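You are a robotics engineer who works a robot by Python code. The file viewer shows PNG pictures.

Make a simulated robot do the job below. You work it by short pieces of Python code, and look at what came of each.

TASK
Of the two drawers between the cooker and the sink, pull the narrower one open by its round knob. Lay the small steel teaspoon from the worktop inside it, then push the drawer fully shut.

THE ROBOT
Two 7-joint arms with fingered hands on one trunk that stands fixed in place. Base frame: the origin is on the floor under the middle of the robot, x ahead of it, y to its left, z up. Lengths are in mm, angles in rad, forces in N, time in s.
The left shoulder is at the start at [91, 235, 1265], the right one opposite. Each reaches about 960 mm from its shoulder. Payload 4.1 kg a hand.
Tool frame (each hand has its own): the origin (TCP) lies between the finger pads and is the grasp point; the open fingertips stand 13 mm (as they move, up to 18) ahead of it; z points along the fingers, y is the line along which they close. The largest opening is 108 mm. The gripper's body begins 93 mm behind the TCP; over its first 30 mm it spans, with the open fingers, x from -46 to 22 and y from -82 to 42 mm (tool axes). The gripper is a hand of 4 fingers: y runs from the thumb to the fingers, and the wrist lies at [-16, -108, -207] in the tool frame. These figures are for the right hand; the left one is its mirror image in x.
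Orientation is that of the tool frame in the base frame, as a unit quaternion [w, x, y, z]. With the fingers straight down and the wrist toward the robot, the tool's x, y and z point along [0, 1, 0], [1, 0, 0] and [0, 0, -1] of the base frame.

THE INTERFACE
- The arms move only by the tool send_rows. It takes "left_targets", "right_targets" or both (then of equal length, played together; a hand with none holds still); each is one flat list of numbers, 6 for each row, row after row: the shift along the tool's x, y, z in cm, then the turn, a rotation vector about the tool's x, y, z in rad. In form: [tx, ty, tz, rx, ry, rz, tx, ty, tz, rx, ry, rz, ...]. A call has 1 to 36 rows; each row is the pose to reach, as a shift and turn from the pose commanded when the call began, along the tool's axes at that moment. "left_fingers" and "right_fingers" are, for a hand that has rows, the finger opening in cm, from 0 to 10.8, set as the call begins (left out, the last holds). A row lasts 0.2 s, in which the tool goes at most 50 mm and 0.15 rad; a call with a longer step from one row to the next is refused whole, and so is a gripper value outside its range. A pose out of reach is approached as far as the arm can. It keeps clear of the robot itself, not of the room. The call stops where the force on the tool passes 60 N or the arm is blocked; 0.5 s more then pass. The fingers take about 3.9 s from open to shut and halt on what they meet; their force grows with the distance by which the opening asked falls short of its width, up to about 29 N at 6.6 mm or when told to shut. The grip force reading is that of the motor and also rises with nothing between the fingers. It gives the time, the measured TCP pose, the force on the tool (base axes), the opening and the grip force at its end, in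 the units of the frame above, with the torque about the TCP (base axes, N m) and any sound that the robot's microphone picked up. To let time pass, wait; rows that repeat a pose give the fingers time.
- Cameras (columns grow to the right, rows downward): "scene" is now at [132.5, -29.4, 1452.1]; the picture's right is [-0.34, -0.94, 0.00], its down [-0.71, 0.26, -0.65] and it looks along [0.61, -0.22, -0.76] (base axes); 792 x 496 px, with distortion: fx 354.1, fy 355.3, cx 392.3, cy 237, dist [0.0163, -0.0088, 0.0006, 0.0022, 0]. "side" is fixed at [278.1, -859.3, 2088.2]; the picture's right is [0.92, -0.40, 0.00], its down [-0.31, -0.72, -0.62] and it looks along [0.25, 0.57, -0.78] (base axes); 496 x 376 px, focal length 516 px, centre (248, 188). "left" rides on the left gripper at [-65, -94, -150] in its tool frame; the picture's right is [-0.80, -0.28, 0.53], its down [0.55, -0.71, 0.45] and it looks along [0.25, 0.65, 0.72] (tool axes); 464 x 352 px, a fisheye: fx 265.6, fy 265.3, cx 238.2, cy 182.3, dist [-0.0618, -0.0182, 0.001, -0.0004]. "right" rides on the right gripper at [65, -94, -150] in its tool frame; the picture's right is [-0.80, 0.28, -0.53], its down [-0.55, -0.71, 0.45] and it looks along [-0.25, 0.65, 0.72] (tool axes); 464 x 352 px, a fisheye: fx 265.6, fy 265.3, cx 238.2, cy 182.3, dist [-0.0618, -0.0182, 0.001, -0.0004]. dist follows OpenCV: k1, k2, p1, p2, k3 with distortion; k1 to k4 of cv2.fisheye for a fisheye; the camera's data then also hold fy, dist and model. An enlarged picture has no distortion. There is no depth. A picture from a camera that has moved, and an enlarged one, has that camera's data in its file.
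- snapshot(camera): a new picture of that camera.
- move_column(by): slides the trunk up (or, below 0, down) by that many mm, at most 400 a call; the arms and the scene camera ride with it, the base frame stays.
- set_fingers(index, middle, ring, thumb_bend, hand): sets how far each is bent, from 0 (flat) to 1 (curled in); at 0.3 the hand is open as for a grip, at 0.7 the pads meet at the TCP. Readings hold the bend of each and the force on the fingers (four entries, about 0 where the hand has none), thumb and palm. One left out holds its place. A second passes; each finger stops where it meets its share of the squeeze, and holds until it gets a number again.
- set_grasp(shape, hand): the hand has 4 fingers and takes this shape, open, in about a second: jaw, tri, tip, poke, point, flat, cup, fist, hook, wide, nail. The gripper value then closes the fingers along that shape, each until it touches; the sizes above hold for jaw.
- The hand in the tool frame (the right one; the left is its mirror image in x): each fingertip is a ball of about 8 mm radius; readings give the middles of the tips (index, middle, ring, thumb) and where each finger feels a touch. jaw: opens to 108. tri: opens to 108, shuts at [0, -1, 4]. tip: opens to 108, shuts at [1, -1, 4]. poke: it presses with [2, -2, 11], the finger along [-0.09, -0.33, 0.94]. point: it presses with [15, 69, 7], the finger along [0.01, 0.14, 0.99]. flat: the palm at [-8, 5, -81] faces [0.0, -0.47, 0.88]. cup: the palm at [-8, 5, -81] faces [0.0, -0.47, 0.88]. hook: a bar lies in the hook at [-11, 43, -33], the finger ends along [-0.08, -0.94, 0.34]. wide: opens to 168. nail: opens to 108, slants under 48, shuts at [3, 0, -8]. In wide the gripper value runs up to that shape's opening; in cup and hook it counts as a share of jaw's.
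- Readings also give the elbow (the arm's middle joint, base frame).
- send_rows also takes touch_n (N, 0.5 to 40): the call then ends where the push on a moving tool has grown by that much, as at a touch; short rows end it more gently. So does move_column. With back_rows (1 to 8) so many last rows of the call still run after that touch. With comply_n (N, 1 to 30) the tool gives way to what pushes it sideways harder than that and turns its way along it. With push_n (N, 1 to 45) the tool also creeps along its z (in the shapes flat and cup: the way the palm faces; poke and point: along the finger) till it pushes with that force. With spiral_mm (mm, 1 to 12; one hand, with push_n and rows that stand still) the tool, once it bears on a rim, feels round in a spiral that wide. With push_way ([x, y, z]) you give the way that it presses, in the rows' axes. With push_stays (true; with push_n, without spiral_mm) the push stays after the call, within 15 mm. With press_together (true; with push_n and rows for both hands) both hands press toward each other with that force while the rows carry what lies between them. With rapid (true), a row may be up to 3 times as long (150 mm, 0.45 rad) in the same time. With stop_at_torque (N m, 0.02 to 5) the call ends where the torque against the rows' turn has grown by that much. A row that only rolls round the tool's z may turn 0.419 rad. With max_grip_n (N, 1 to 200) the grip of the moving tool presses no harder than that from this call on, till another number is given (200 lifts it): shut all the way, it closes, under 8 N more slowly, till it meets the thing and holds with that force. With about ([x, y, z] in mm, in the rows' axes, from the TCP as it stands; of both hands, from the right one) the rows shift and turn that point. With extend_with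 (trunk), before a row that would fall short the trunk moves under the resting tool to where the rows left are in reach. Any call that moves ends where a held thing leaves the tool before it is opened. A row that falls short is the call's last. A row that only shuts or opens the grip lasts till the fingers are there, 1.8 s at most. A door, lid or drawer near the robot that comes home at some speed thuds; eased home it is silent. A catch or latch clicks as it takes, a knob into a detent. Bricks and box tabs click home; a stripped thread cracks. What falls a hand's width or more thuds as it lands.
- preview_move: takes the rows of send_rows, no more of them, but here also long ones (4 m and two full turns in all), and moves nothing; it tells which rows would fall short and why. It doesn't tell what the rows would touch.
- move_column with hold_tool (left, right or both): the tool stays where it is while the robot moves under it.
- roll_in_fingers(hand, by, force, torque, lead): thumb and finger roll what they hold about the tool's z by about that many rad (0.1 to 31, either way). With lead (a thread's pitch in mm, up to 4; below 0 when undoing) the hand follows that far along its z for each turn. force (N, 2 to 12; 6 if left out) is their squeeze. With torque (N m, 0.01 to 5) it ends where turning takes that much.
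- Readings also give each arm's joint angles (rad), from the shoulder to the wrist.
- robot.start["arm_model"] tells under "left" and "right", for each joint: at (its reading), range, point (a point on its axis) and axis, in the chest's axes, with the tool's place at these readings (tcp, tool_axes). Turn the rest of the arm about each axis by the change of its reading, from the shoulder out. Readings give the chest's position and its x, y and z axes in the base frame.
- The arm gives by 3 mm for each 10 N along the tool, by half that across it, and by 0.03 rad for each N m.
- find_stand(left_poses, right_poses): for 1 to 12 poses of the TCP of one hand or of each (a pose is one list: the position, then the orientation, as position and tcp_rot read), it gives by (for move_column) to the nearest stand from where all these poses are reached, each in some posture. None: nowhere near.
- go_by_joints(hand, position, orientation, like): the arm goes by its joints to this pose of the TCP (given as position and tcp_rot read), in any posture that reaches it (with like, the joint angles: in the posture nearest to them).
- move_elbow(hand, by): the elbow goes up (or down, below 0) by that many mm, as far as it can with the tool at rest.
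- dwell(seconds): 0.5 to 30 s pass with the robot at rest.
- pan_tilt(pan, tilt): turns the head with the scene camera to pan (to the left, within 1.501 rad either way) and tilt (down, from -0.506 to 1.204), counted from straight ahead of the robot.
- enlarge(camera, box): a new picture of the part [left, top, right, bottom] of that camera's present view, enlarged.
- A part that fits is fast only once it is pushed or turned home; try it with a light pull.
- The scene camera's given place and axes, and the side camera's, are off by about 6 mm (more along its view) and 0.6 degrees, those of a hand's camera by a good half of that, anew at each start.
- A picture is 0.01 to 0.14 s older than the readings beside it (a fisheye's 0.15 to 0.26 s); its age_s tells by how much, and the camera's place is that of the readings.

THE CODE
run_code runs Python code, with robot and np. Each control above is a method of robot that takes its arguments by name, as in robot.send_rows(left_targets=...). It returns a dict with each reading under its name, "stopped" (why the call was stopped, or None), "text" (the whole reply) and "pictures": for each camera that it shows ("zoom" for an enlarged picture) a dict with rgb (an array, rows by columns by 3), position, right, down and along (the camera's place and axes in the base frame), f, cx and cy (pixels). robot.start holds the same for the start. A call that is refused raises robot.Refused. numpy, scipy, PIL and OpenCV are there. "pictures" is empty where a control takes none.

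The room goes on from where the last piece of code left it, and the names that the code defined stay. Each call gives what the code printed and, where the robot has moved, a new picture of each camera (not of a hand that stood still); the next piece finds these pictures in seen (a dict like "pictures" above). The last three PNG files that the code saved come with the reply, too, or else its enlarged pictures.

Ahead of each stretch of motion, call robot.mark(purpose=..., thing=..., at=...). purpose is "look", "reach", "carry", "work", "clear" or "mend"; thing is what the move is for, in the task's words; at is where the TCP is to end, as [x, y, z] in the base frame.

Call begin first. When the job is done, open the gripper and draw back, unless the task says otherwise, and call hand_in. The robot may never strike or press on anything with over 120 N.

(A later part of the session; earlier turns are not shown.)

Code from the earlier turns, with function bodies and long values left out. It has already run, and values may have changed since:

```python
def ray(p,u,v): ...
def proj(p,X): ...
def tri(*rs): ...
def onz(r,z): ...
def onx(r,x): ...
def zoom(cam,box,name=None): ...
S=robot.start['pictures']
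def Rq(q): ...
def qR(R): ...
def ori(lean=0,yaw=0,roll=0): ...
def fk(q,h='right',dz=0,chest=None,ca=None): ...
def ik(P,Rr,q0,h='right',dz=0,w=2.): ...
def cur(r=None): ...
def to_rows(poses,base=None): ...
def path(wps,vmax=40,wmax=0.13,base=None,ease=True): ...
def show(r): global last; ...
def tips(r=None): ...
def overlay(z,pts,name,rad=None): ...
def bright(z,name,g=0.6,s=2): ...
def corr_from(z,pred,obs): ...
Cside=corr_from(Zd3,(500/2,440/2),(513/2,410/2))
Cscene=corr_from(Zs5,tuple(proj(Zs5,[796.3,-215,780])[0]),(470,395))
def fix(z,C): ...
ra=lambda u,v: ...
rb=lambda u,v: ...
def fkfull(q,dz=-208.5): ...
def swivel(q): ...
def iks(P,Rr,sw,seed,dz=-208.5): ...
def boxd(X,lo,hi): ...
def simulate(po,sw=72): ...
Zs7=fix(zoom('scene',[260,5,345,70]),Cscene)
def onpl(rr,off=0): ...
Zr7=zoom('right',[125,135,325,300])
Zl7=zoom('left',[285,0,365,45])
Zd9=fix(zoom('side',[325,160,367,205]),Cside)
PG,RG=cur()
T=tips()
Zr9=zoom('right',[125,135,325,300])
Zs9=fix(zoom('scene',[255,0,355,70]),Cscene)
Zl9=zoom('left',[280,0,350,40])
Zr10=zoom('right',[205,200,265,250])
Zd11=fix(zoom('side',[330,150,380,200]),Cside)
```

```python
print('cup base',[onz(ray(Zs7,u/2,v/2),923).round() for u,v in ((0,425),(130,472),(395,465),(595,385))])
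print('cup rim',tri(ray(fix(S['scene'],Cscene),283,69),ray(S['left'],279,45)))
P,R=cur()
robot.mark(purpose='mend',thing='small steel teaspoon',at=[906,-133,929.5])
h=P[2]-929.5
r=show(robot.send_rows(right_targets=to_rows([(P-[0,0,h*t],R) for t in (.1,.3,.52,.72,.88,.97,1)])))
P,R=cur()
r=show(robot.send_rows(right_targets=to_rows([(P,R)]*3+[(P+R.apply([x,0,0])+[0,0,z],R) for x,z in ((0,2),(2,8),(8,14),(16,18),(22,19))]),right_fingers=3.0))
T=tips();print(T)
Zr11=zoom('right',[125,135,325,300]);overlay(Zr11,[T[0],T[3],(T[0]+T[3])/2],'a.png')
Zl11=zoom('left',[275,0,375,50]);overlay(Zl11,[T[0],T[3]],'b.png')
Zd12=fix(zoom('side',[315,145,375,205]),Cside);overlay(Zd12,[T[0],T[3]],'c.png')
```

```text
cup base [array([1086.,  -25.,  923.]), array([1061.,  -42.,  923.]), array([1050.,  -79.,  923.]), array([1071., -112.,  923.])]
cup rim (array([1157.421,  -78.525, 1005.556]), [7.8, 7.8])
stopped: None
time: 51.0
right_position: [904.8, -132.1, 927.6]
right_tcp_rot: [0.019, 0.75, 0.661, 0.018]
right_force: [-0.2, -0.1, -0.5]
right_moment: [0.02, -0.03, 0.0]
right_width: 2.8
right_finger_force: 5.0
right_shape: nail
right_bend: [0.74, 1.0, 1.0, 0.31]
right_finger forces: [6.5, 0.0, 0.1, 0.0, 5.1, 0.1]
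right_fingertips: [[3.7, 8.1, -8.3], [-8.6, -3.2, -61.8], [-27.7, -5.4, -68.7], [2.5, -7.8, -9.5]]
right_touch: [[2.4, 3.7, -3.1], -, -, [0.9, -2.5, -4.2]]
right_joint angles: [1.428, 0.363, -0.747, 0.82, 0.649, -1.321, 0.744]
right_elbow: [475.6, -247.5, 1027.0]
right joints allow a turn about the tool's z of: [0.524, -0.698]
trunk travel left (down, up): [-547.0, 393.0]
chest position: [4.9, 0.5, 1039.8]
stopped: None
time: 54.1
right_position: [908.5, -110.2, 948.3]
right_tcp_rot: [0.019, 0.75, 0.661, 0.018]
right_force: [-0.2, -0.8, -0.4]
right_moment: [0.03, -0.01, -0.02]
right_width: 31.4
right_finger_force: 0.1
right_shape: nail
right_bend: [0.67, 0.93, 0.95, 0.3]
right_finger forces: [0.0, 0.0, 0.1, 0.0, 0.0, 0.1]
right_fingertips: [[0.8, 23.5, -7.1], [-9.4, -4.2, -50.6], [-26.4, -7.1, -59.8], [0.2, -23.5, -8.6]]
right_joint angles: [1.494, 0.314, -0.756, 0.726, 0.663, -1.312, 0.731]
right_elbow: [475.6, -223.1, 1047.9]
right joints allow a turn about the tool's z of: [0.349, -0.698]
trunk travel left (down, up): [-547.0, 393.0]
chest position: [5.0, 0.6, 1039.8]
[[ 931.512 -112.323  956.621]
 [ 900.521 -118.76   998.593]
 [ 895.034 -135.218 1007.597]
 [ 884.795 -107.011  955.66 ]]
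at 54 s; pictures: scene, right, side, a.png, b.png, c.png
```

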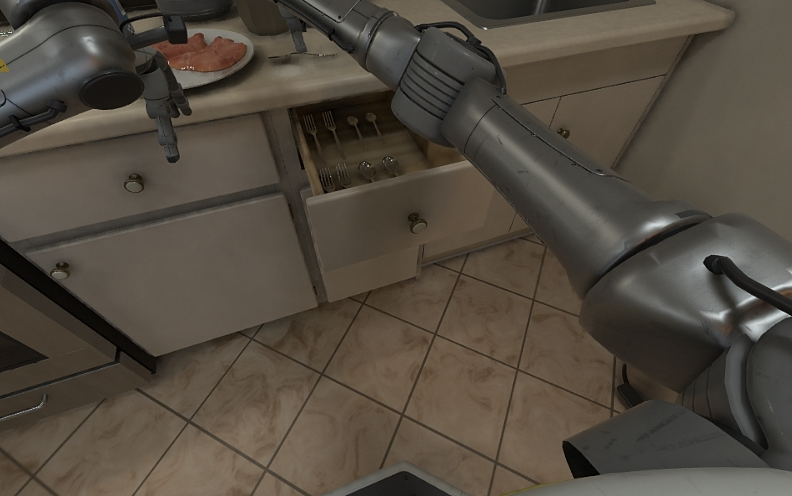

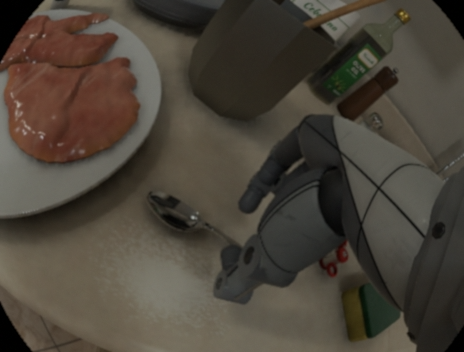

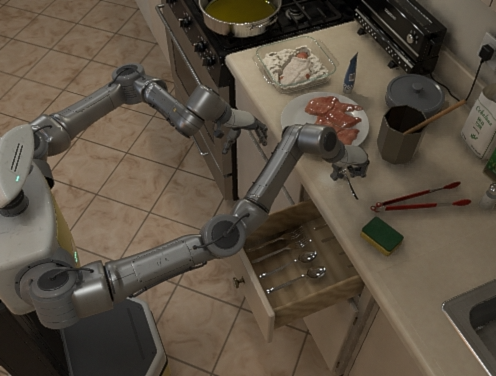

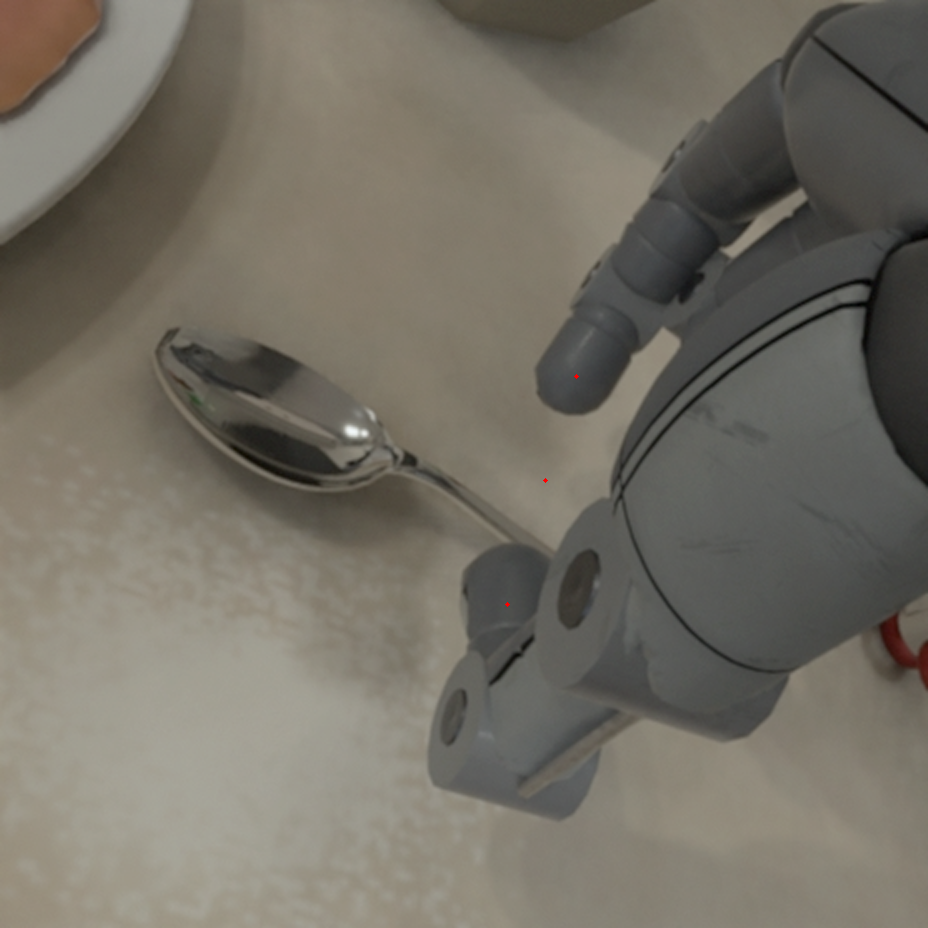

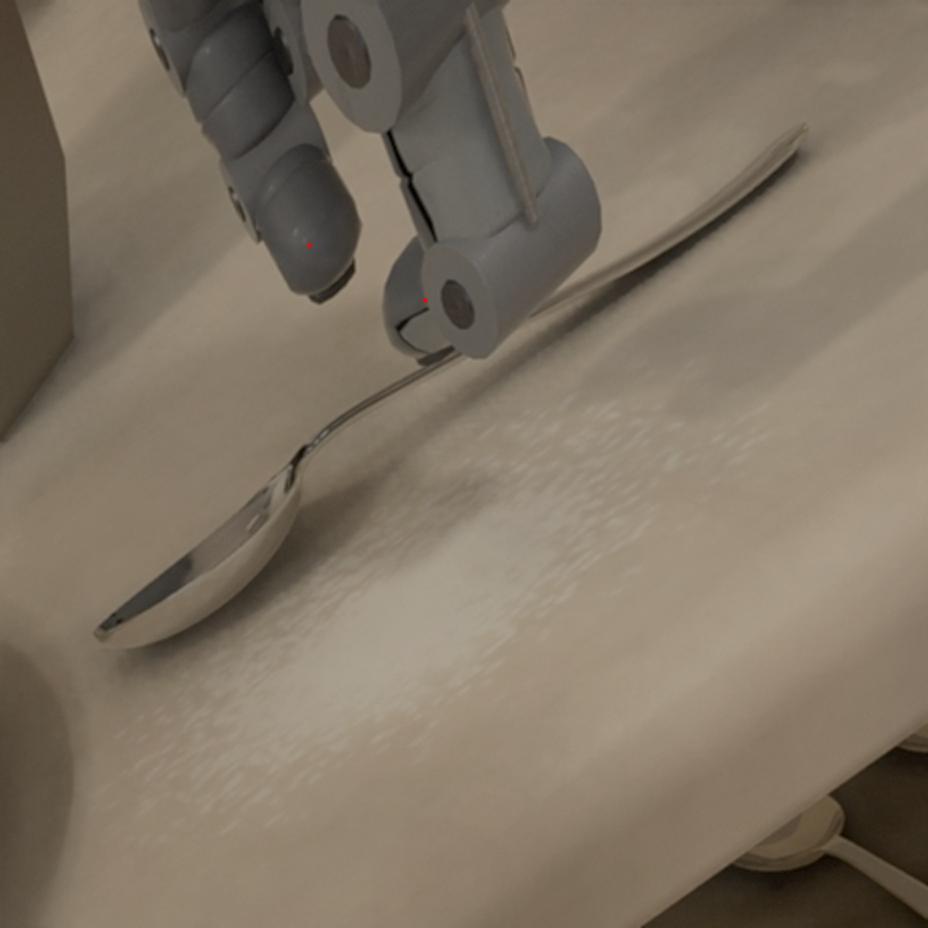

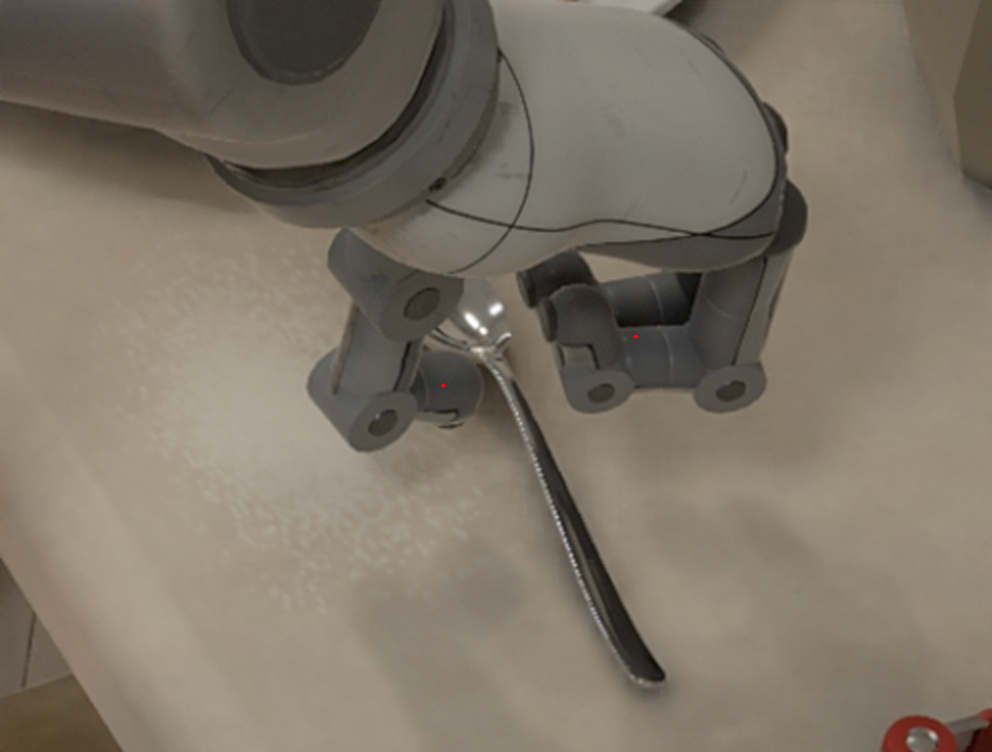

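```python
L11=fix(Zl11,corr_from(Zl11,(368/2,273/2),(368/2,273.5/2)))
nk=tri(ray(Zr11,393/2,455/2),ray(L11,296/2,462/2),ray(Zd12,494/2,364/2));print('neck',nk)
print('tip',tri(ray(Zr11,165/2,338/2),ray(L11,97/2,635/2)))
print('end',tri(ray(L11,806/2,126/2),ray(Zd12,652/2,684/2)))
robot.mark(purpose='mend',thing='small steel teaspoon',at=[908,-110,938])
r=robot.set_grasp(shape='tri',hand='right');last=r
P,R=cur()
r=show(robot.send_rows(right_targets=to_rows([(P,R)]*15),right_fingers=2.0))
T=tips();print(T)
Zr12=zoom('right',[125,135,325,300]);overlay(Zr12,[T[0],T[1],T[3]],'a.png')
Zl12=zoom('left',[275,0,375,50]);overlay(Zl12,[T[0],T[1],T[3]],'b.png')
Zd13=fix(zoom('side',[315,145,375,205]),Cside);overlay(Zd13,[T[0],T[1],T[3]],'c.png')
```

```text
neck (array([912.019, -90.792, 934.492]), [1.7, 1.0, 1.7])
tip (array([916.048, -45.739, 932.844]), [0.7, 0.7])
end (array([ 898.768, -183.573,  928.646]), [0.5, 0.5])
stopped: None
time: 59.9
right_position: [908.4, -110.1, 948.4]
right_tcp_rot: [0.019, 0.75, 0.661, 0.018]
right_force: [-0.1, -0.1, -0.2]
right_mean force: [-0.07, -0.04, -0.13]
right_moment: [0.0, 0.01, 0.03]
right_width: 21.5
right_finger_force: 0.0
right_shape: tri
right_bend: [0.62, 0.62, 0.95, 0.62]
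right_finger forces: [0.0, 0.0, 0.1, 0.0, 0.0, 0.1]
right_fingertips: [[9.0, 17.9, 3.9], [-8.8, 18.5, 3.7], [-27.4, -7.8, -60.3], [-0.4, -19.3, 3.2]]
right_joint angles: [1.492, 0.316, -0.756, 0.728, 0.661, -1.314, 0.733]
right_elbow: [475.6, -223.1, 1047.9]
right joints allow a turn about the tool's z of: [0.349, -0.698]
trunk travel left (down, up): [-547.0, 393.0]
chest position: [5.0, 0.6, 1039.8]
[[ 927.467 -103.437  945.458]
 [ 925.816 -121.17   945.656]
 [ 894.089 -136.02  1008.158]
 [ 889.396 -108.089  944.194]]
at 60 s; pictures: scene, right, side, a.png, b.png, c.png
```

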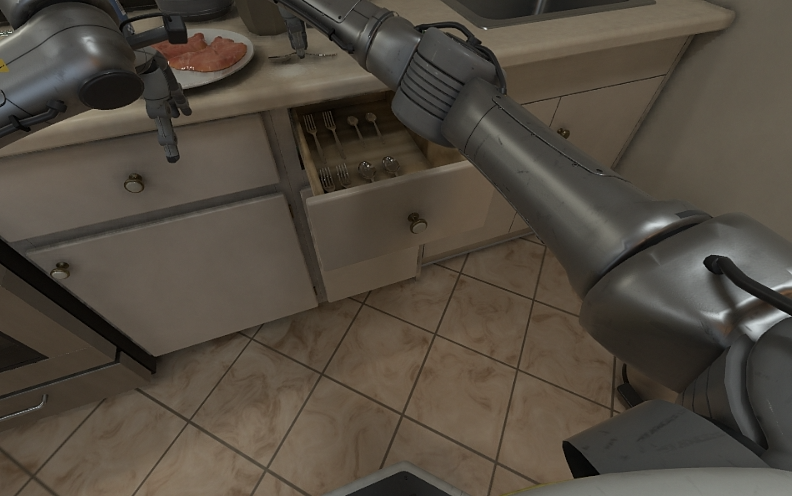

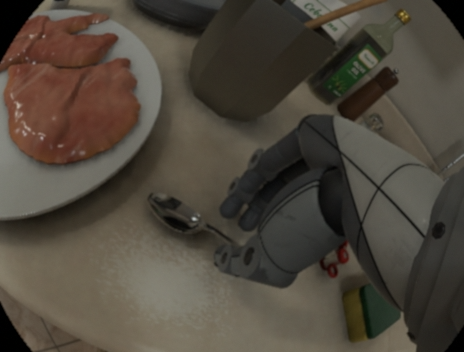

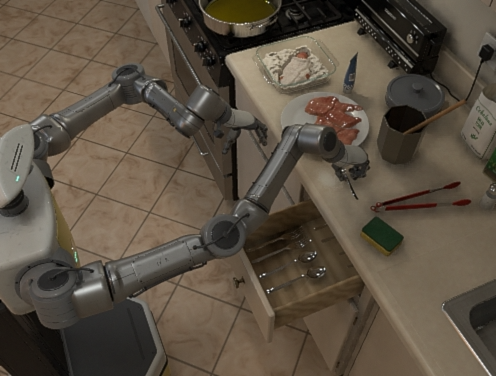

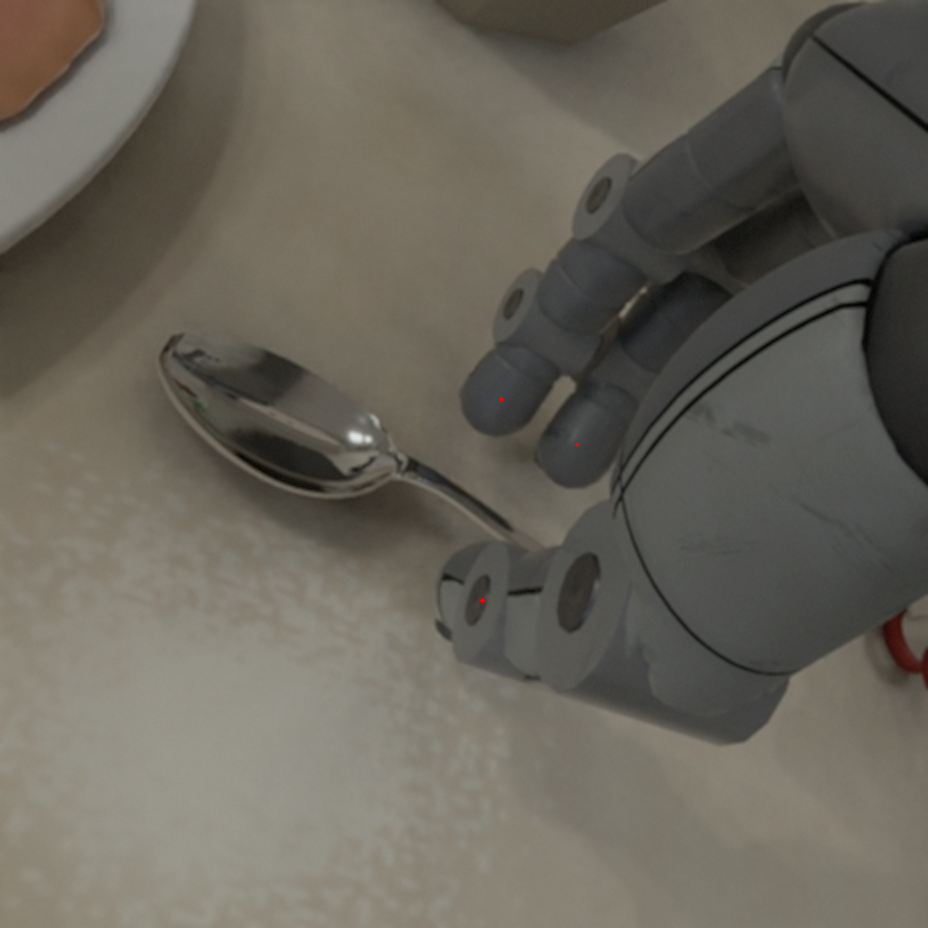

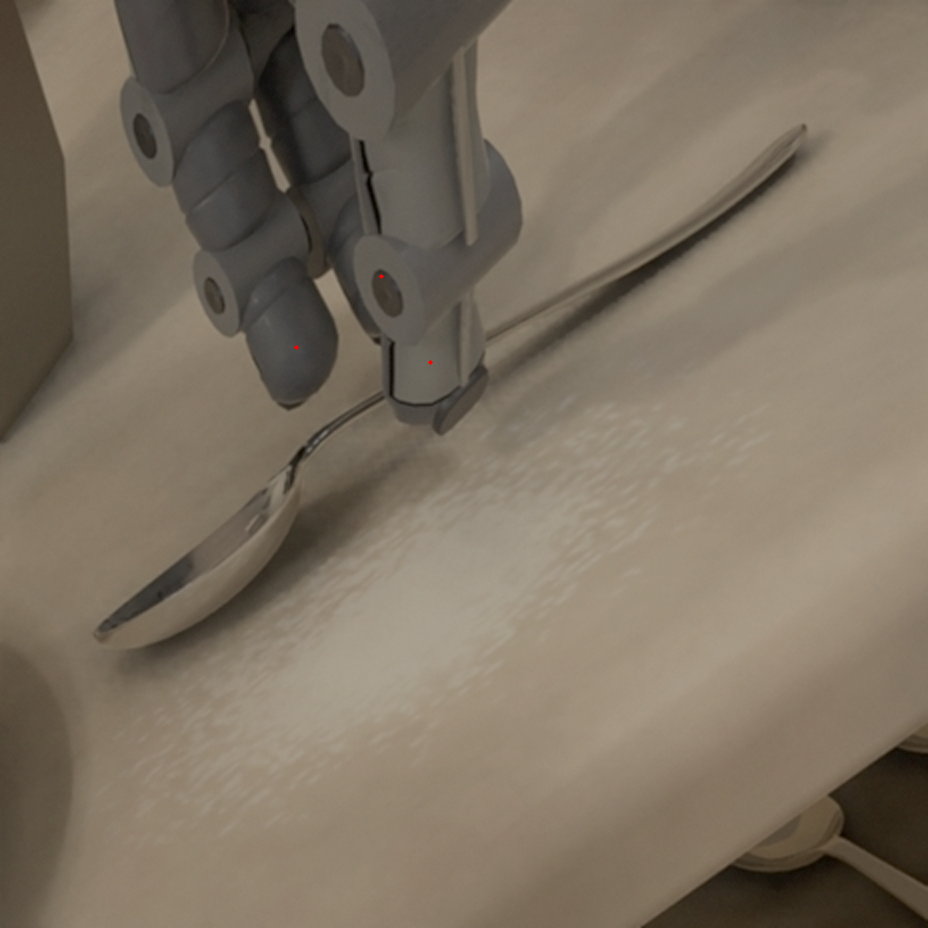

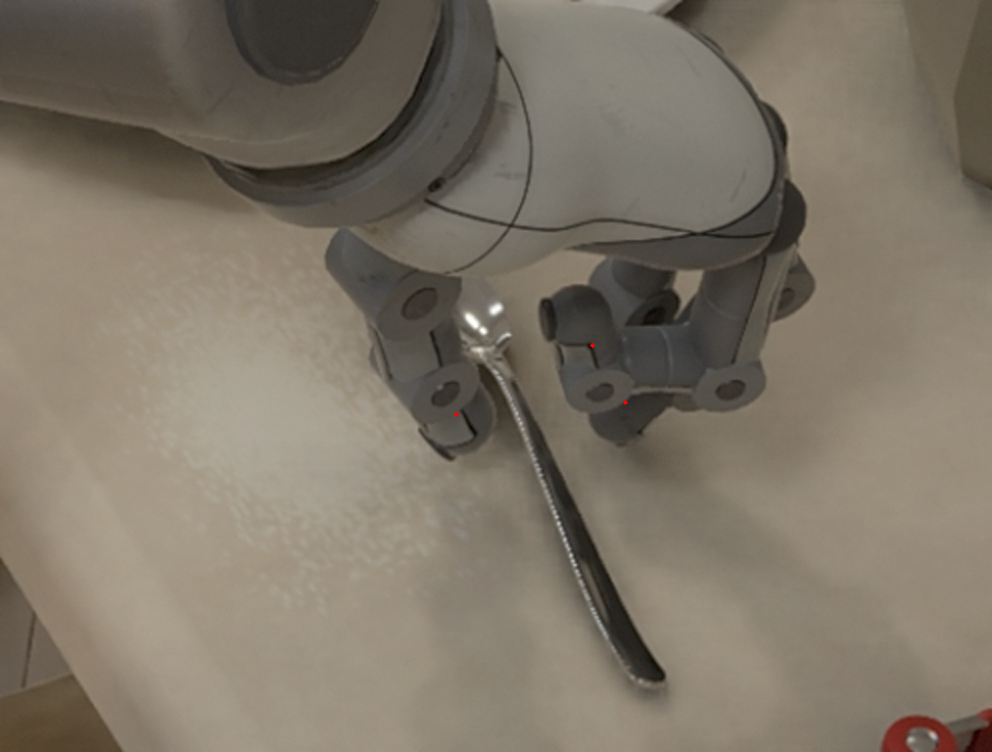

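```python
P,R=cur()
tgt=np.array([910,-109.5,938.5])
r=show(robot.send_rows(right_targets=to_rows([(P+(tgt-P)*t,R) for t in (.25,.6,.88,1)])))
r=show(robot.send_rows(right_targets=[0]*6*4,push_n=2))
r=show(robot.send_rows(right_targets=[0]*6*6,right_fingers=0,max_grip_n=7,push_n=2))
T=tips();print(T)
Zr12=zoom('right',[125,135,325,300]);overlay(Zr12,[T[0],T[1],T[3]],'a.png')
Zl12=zoom('left',[285,0,365,45]);overlay(Zl12,[T[0],T[1],T[3]],'b.png')
Zd13=fix(zoom('side',[315,145,375,205]),Cside);overlay(Zd13,[T[0],T[1],T[3]],'c.png')
```

```text
stopped: None
time: 61.0
right_position: [910.6, -110.4, 938.8]
right_tcp_rot: [0.019, 0.75, 0.661, 0.018]
right_force: [0.8, -0.2, -0.1]
right_moment: [0.0, 0.01, 0.0]
right_width: 21.3
right_finger_force: 0.1
right_shape: tri
right_bend: [0.62, 0.62, 0.95, 0.62]
right_finger forces: [0.0, 0.0, 0.0, 0.0, 0.3, 0.1]
right_fingertips: [[9.0, 17.9, 3.9], [-8.8, 18.5, 3.7], [-27.4, -7.8, -60.3], [-0.8, -18.2, 2.9]]
right_touch: [-, -, -, [3.5, -22.8, 13.4]]
right_joint angles: [1.484, 0.309, -0.759, 0.723, 0.656, -1.3, 0.735]
right_elbow: [475.4, -217.8, 1042.3]
right joints allow a turn about the tool's z of: [0.349, -0.524]
trunk travel left (down, up): [-547.0, 393.0]
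chest position: [4.9, 0.6, 1039.8]
stopped: None
time: 62.2
right_position: [910.5, -110.1, 939.3]
right_tcp_rot: [0.019, 0.75, 0.661, 0.018]
right_force: [-0.5, -0.9, 3.3]
right_mean force: [0.15, -0.24, 2.42]
right_moment: [0.02, 0.07, -0.02]
right_width: 19.1
right_finger_force: 0.0
right_shape: tri
right_bend: [0.62, 0.62, 0.95, 0.64]
right_finger forces: [0.0, 0.0, 0.0, 0.0, 2.7, 0.0]
right_fingertips: [[9.0, 17.9, 3.9], [-8.8, 18.5, 3.7], [-27.4, -7.8, -60.3], [-0.8, -18.2, 2.9]]
right_touch: [-, -, -, [2.9, -22.3, 13.8]]
right_joint angles: [1.485, 0.307, -0.759, 0.716, 0.658, -1.299, 0.731]
right_elbow: [473.9, -216.6, 1041.7]
right joints allow a turn about the tool's z of: [0.349, -0.524]
trunk travel left (down, up): [-547.0, 393.0]
chest position: [4.5, 0.6, 1039.8]
stopped: None
time: 64.9
right_position: [909.0, -111.1, 937.5]
right_tcp_rot: [0.019, 0.75, 0.661, 0.018]
right_force: [-0.4, 0.2, 2.0]
right_mean force: [-0.2, -0.03, 1.35]
right_moment: [-0.02, 0.05, -0.01]
right_width: 0.2
right_finger_force: 7.3
right_shape: tri
right_bend: [0.7, 0.7, 1.0, 0.69]
right_finger forces: [2.6, 2.9, 0.0, 0.1, 7.3, 0.0]
right_fingertips: [[9.2, 6.2, 4.2], [-9.3, 4.9, 4.1], [-27.3, -4.3, -71.6], [1.0, -8.0, 2.9]]
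right_touch: [[9.6, 1.5, 1.3], [-9.7, 0.1, 2.0], -, [1.2, -5.1, 3.8]]
right_joint angles: [1.484, 0.309, -0.759, 0.717, 0.656, -1.297, 0.733]
right_elbow: [473.2, -219.1, 1038.7]
right joints allow a turn about the tool's z of: [0.349, -0.524]
trunk travel left (down, up): [-547.0, 393.0]
chest position: [4.6, 0.7, 1039.8]
[[ 916.517 -102.771  933.647]
 [ 912.9   -120.961  933.644]
 [ 897.58  -137.307 1008.726]
 [ 901.351 -109.117  934.188]]
at 65 s; pictures: scene, right, side, a.png, b.png, c.png
```

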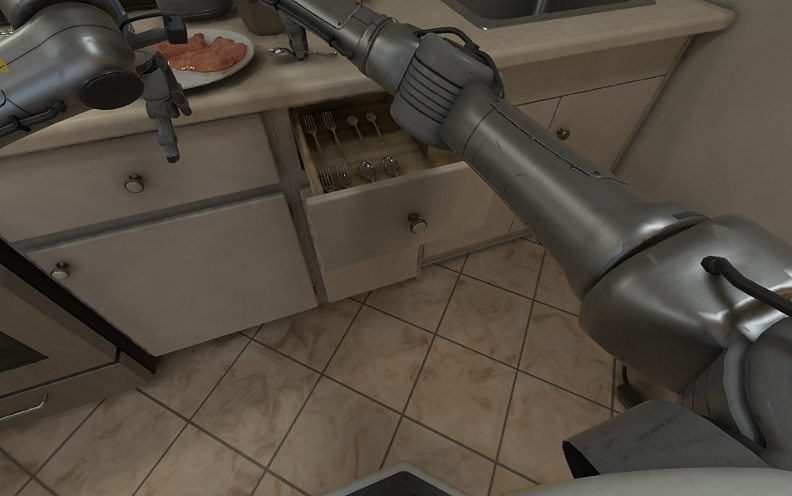

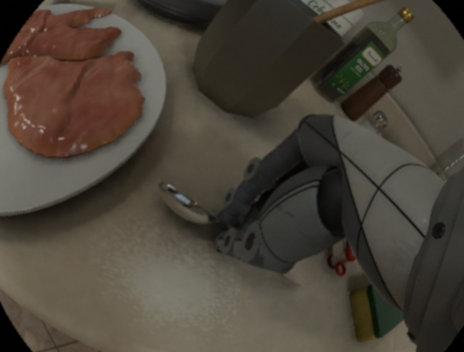

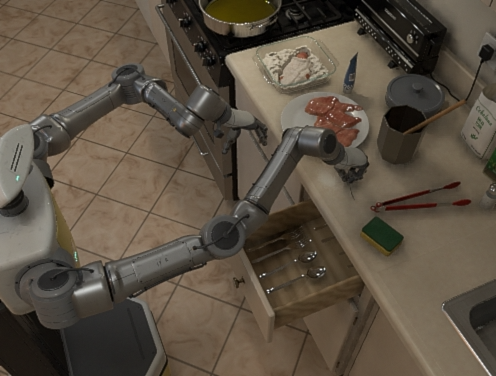

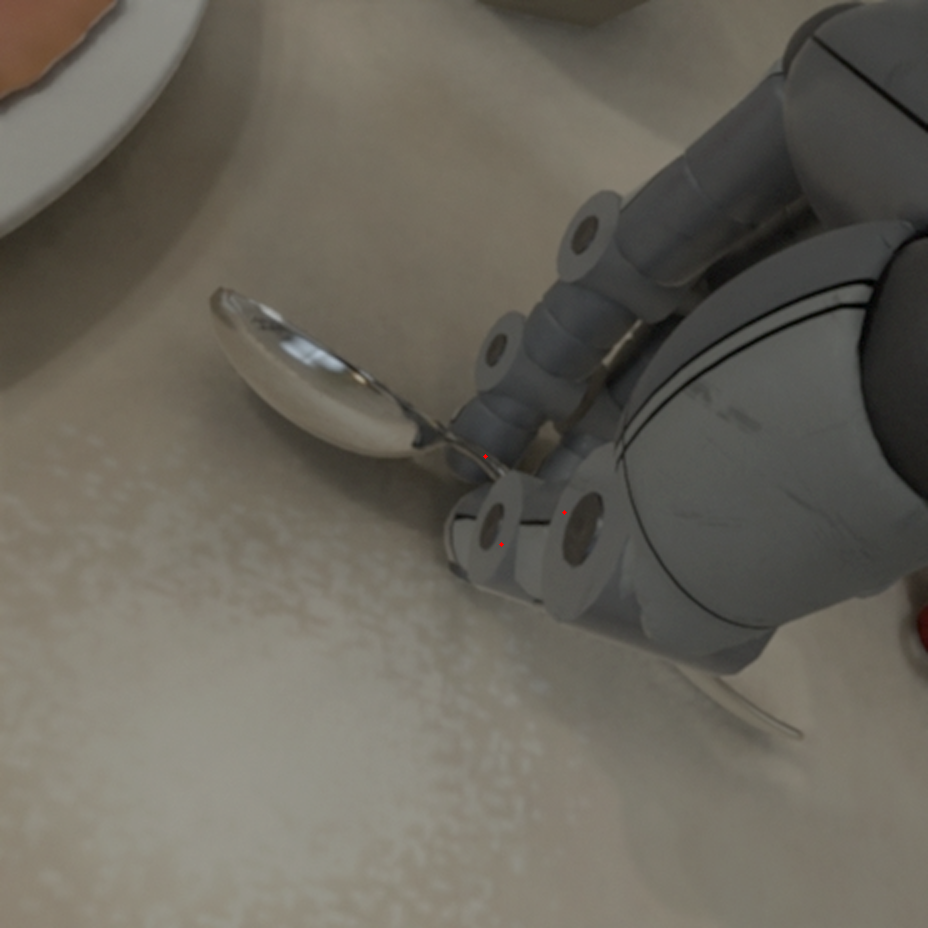

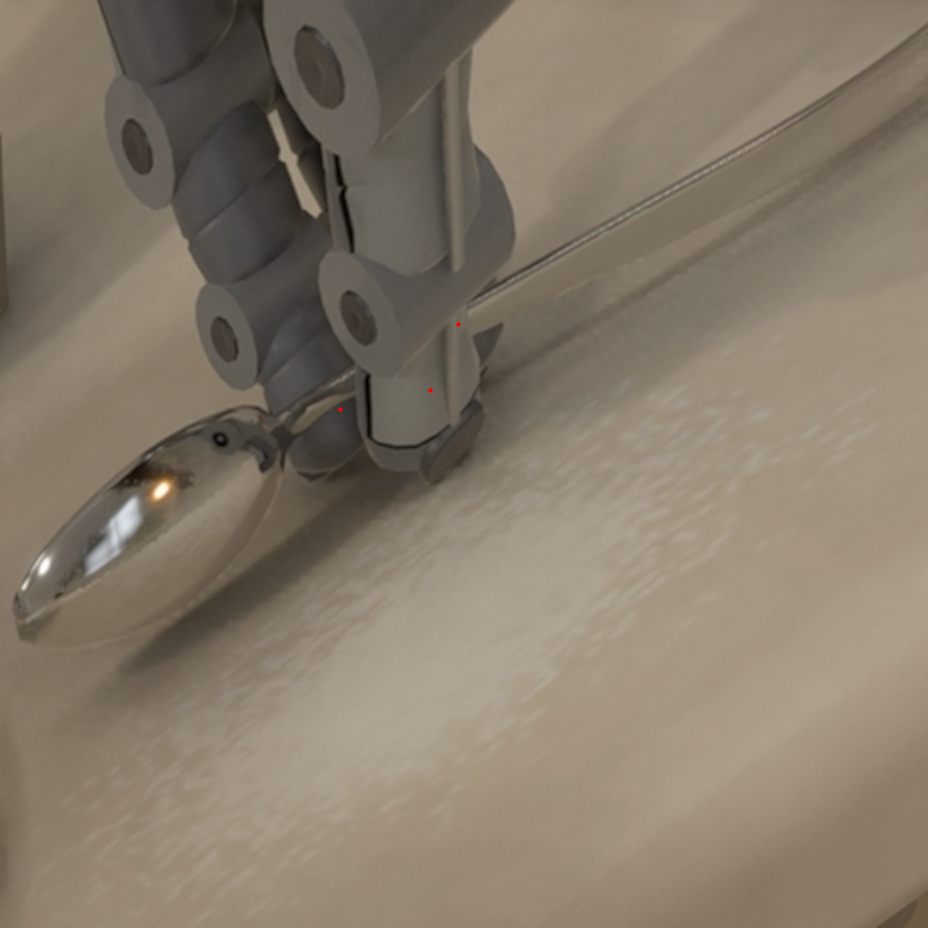

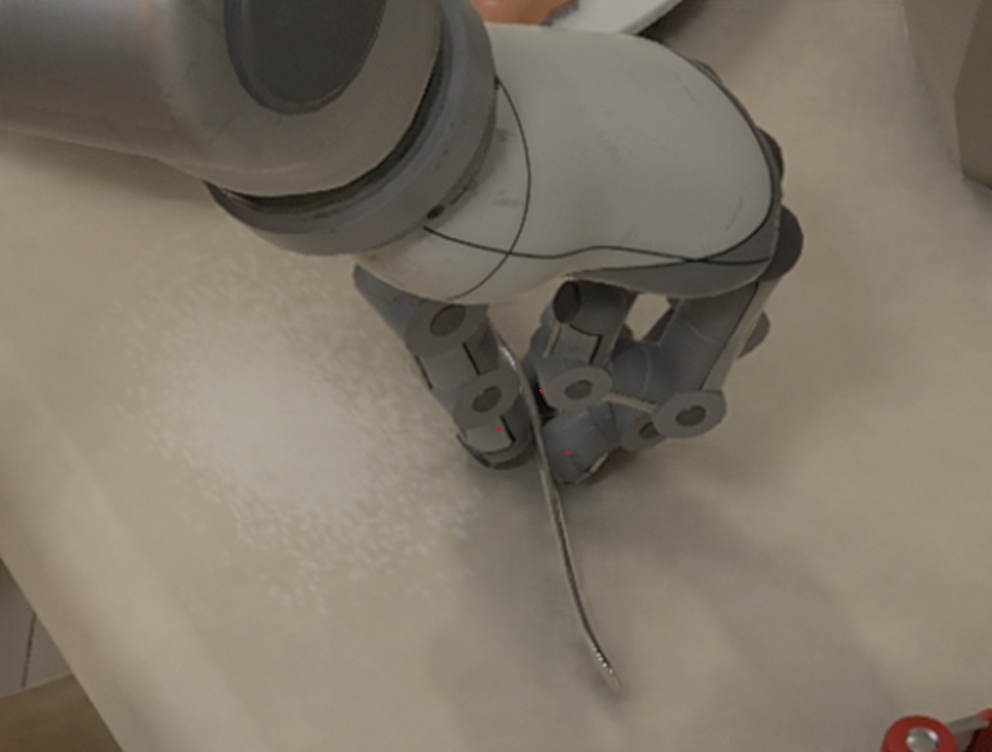

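```python
PG,RG=cur()
robot.mark(purpose='carry',thing='small steel teaspoon',at=[665,-288,735])
r=show(robot.send_rows(right_targets=to_rows([(PG+[x,0,z],RG) for x,z in ((0,3),(0,8),(0,15),(-1,23),(-3,30),(-5,35))])))
T=tips();print(T)
Zr13=zoom('right',[125,135,325,300]);overlay(Zr13,[T[0],T[1],T[3]],'a.png')
Zs13=fix(zoom('scene',[255,0,355,70]),Cscene);bright(Zs13,'b.png',s=1)
```

```text
stopped: None
time: 66.6
right_position: [905.4, -110.2, 973.1]
right_tcp_rot: [0.019, 0.75, 0.661, 0.018]
right_force: [0.9, -0.5, -1.4]
right_moment: [0.01, 0.05, 0.01]
right_width: 0.0
right_finger_force: 7.6
right_shape: tri
right_bend: [0.7, 0.71, 1.0, 0.7]
right_finger forces: [2.1, 2.8, 0.0, 0.1, 4.8, 0.1]
right_fingertips: [[9.2, 6.2, 4.2], [-9.3, 4.9, 4.1], [-27.3, -4.3, -71.6], [1.0, -8.0, 2.9]]
right_touch: [[8.8, 2.1, -0.5], [-9.1, -0.6, 1.9], -, [-0.1, -2.4, 0.5]]
right_joint angles: [1.522, 0.321, -0.737, 0.731, 0.667, -1.349, 0.721]
right_elbow: [473.2, -219.9, 1061.2]
right joints allow a turn about the tool's z of: [0.349, -0.698]
trunk travel left (down, up): [-547.0, 393.0]
chest position: [4.9, 0.5, 1039.8]
[[ 912.917 -101.871  969.247]
 [ 909.3   -120.061  969.244]
 [ 893.98  -136.407 1044.326]
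 [ 897.751 -108.217  969.788]]
at 67 s; pictures: scene, right, side, a.png, b.png
```

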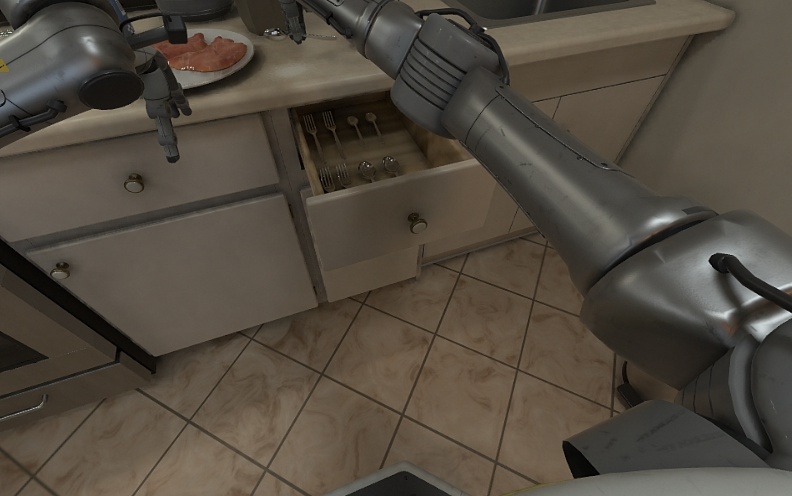

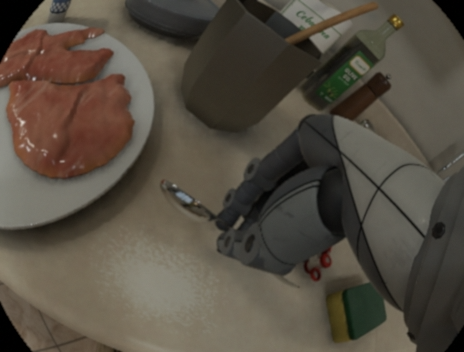

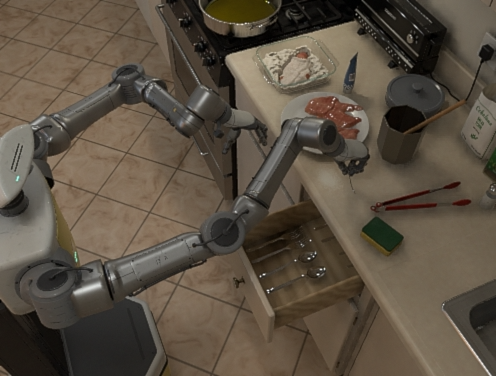

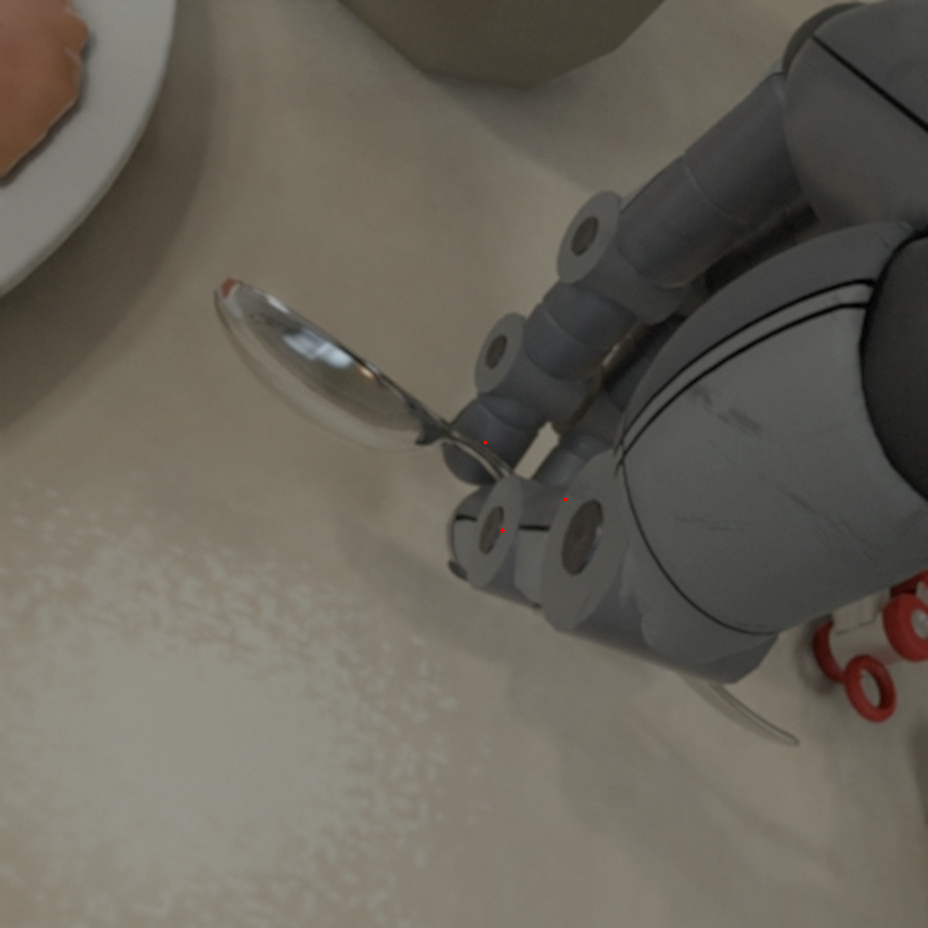

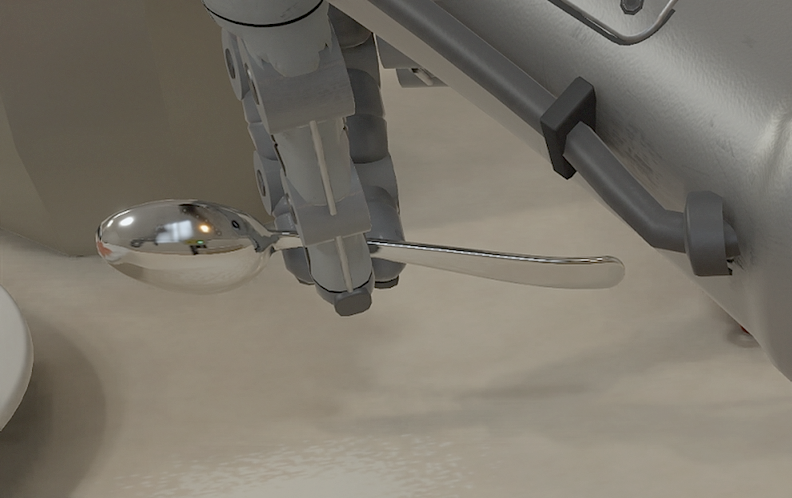

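```python
P,R=cur()
e1=tri(ray(Zr13,222/2,285/2),ray(Zs13,97,241));e2=tri(ray(Zr13,798/2,743/2),ray(Zs13,625,271))
E1=R.inv().apply(e1[0]-P);E2=R.inv().apply(e2[0]-P);print(e1,e2,E1,E2)
RP=ori(-10,90)
way=[([810,-160,995],ori(0,18)),([700,-245,960],ori(-6,65)),([668,-278,890],ori(-10,88)),([665,-282,825],RP)]
po=path(way,vmax=28,wmax=.11);print(len(po))
print(robot.preview_move(right_targets=to_rows(po+[([665,-288,730],RP)]))['text'])
for Pp,Rp in po[::2]: print(Pp.round(),(Pp+Rp.apply(E1)).round(),(Pp+Rp.apply(E2)).round(),(Pp+Rp.apply([65,-94,-150])).round())
```

```text
(array([913.195, -47.246, 976.242]), [0.5, 0.5]) (array([ 886.392, -183.83 ,  961.577]), [0.7, 0.7]) [63.44  -0.016 -3.027] [-75.456 -10.191  10.863]
19
every row is in reach
right fingertips at the last pose, as now bent (base frame): [[655.0, -281.0, 724.0], [674.0, -283.0, 724.0], [691.0, -280.0, 800.0], [663.0, -296.0, 727.0]]
[ 899. -113.  975.] [905. -50. 978.] [ 882. -188.  964.] [ 804.  -39. 1121.]
[ 855. -135.  988.] [849. -72. 991.] [ 851. -211.  977.] [ 751.  -79. 1136.]
[ 809. -160.  995.] [ 789. -100.  998.] [ 823. -235.  984.] [ 700. -128. 1145.]
[ 773. -185.  992.] [ 740. -131.  994.] [ 803. -255.  982.] [ 662. -175. 1144.]
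[ 741. -210.  983.] [ 696. -164.  985.] [ 786. -271.  973.] [ 633. -222. 1137.]
[ 713. -233.  969.] [ 660. -199.  972.] [ 771. -283.  960.] [ 615. -265. 1126.]
[ 690. -255.  949.] [ 630. -233.  952.] [ 757. -290.  940.] [ 603. -304. 1109.]
[ 671. -275.  906.] [ 608. -267.  909.] [ 745. -295.  897.] [ 598. -336. 1069.]
[ 666. -281.  853.] [ 602. -280.  856.] [ 741. -294.  844.] [ 600. -347. 1017.]
[ 665. -282.  825.] [ 602. -281.  828.] [ 740. -294.  816.] [ 600. -349.  989.]
at 67 s; pictures: scene, side
```

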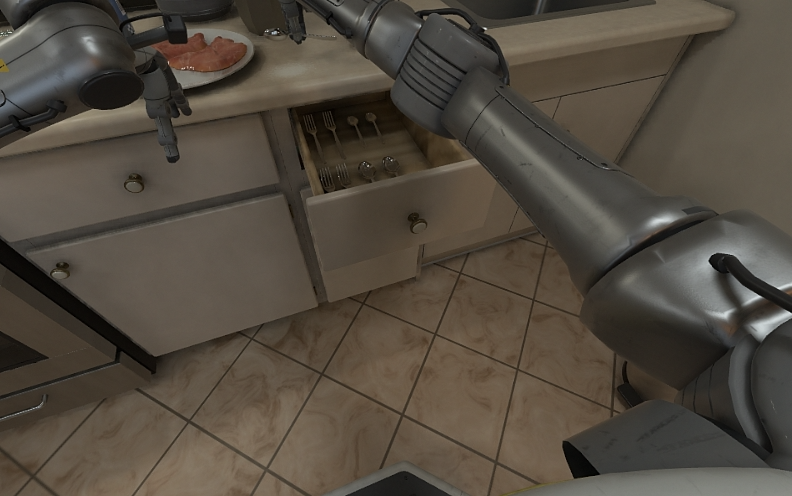

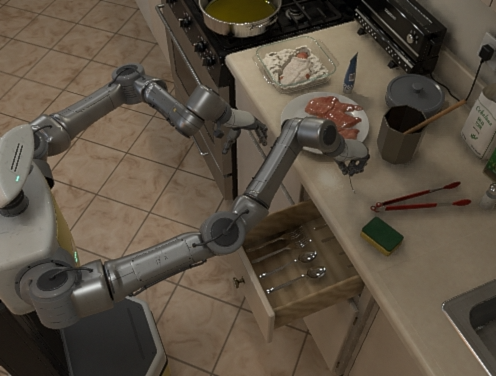

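```python
way[-1]=([665,-283,800],RP)
po=path(way,vmax=28,wmax=.11)
robot.mark(purpose='carry',thing='small steel teaspoon',at=[665,-288,735])
r=show(robot.send_rows(right_targets=to_rows(po)))
T=tips();print(T)
p,a=fkfull(r['right_joint angles']);print('fore',p[3],p[4],p[5]-65*a[5],p[5])
Zr14=dict(robot.snapshot(camera='right')['pictures']['right']);bright(Zr14,'a.png',s=3)
Zd14=fix(zoom('side',[205,185,385,345]),Cside);bright(Zd14,'b.png',s=2)
Zs14=fix(zoom('scene',[290,40,530,210]),Cscene);bright(Zs14,'c.png',s=2)
```

```text
stopped: None
time: 71.9
right_position: [664.8, -283.7, 799.1]
right_tcp_rot: [-0.002, 0.004, 0.996, -0.087]
right_force: [0.5, -0.3, -0.5]
right_moment: [-0.01, 0.03, -0.02]
right_width: 0.0
right_finger_force: 3.1
right_shape: tri
right_bend: [0.7, 0.71, 0.99, 0.7]
right_finger forces: [0.1, 0.0, 0.0, 0.0, 0.0, 0.1]
right_fingertips: [[9.2, 6.7, 5.2], [-10.2, 3.7, 4.5], [-26.8, -6.6, -66.1], [2.3, -5.2, 3.1]]
right_joint angles: [0.922, 0.876, -0.538, 1.574, 1.583, -1.637, -0.829]
right_elbow: [364.4, -475.0, 935.3]
right joints allow a turn about the tool's z of: [3.491, -2.269]
trunk travel left (down, up): [-547.0, 393.0]
chest position: [5.6, -1.1, 1039.7]
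[[ 655.627 -277.927  792.847]
 [ 675.007 -280.921  793.993]
 [ 691.858 -278.964  865.255]
 [ 662.446 -289.339  796.956]]
fore [ 366.305 -475.939  937.215] [ 465.556 -437.311  965.852] [ 631.56  -310.626 1048.138] [ 675.197 -353.681 1026.521]
at 72 s; pictures: scene, right, side, a.png, b.png, c.png
```

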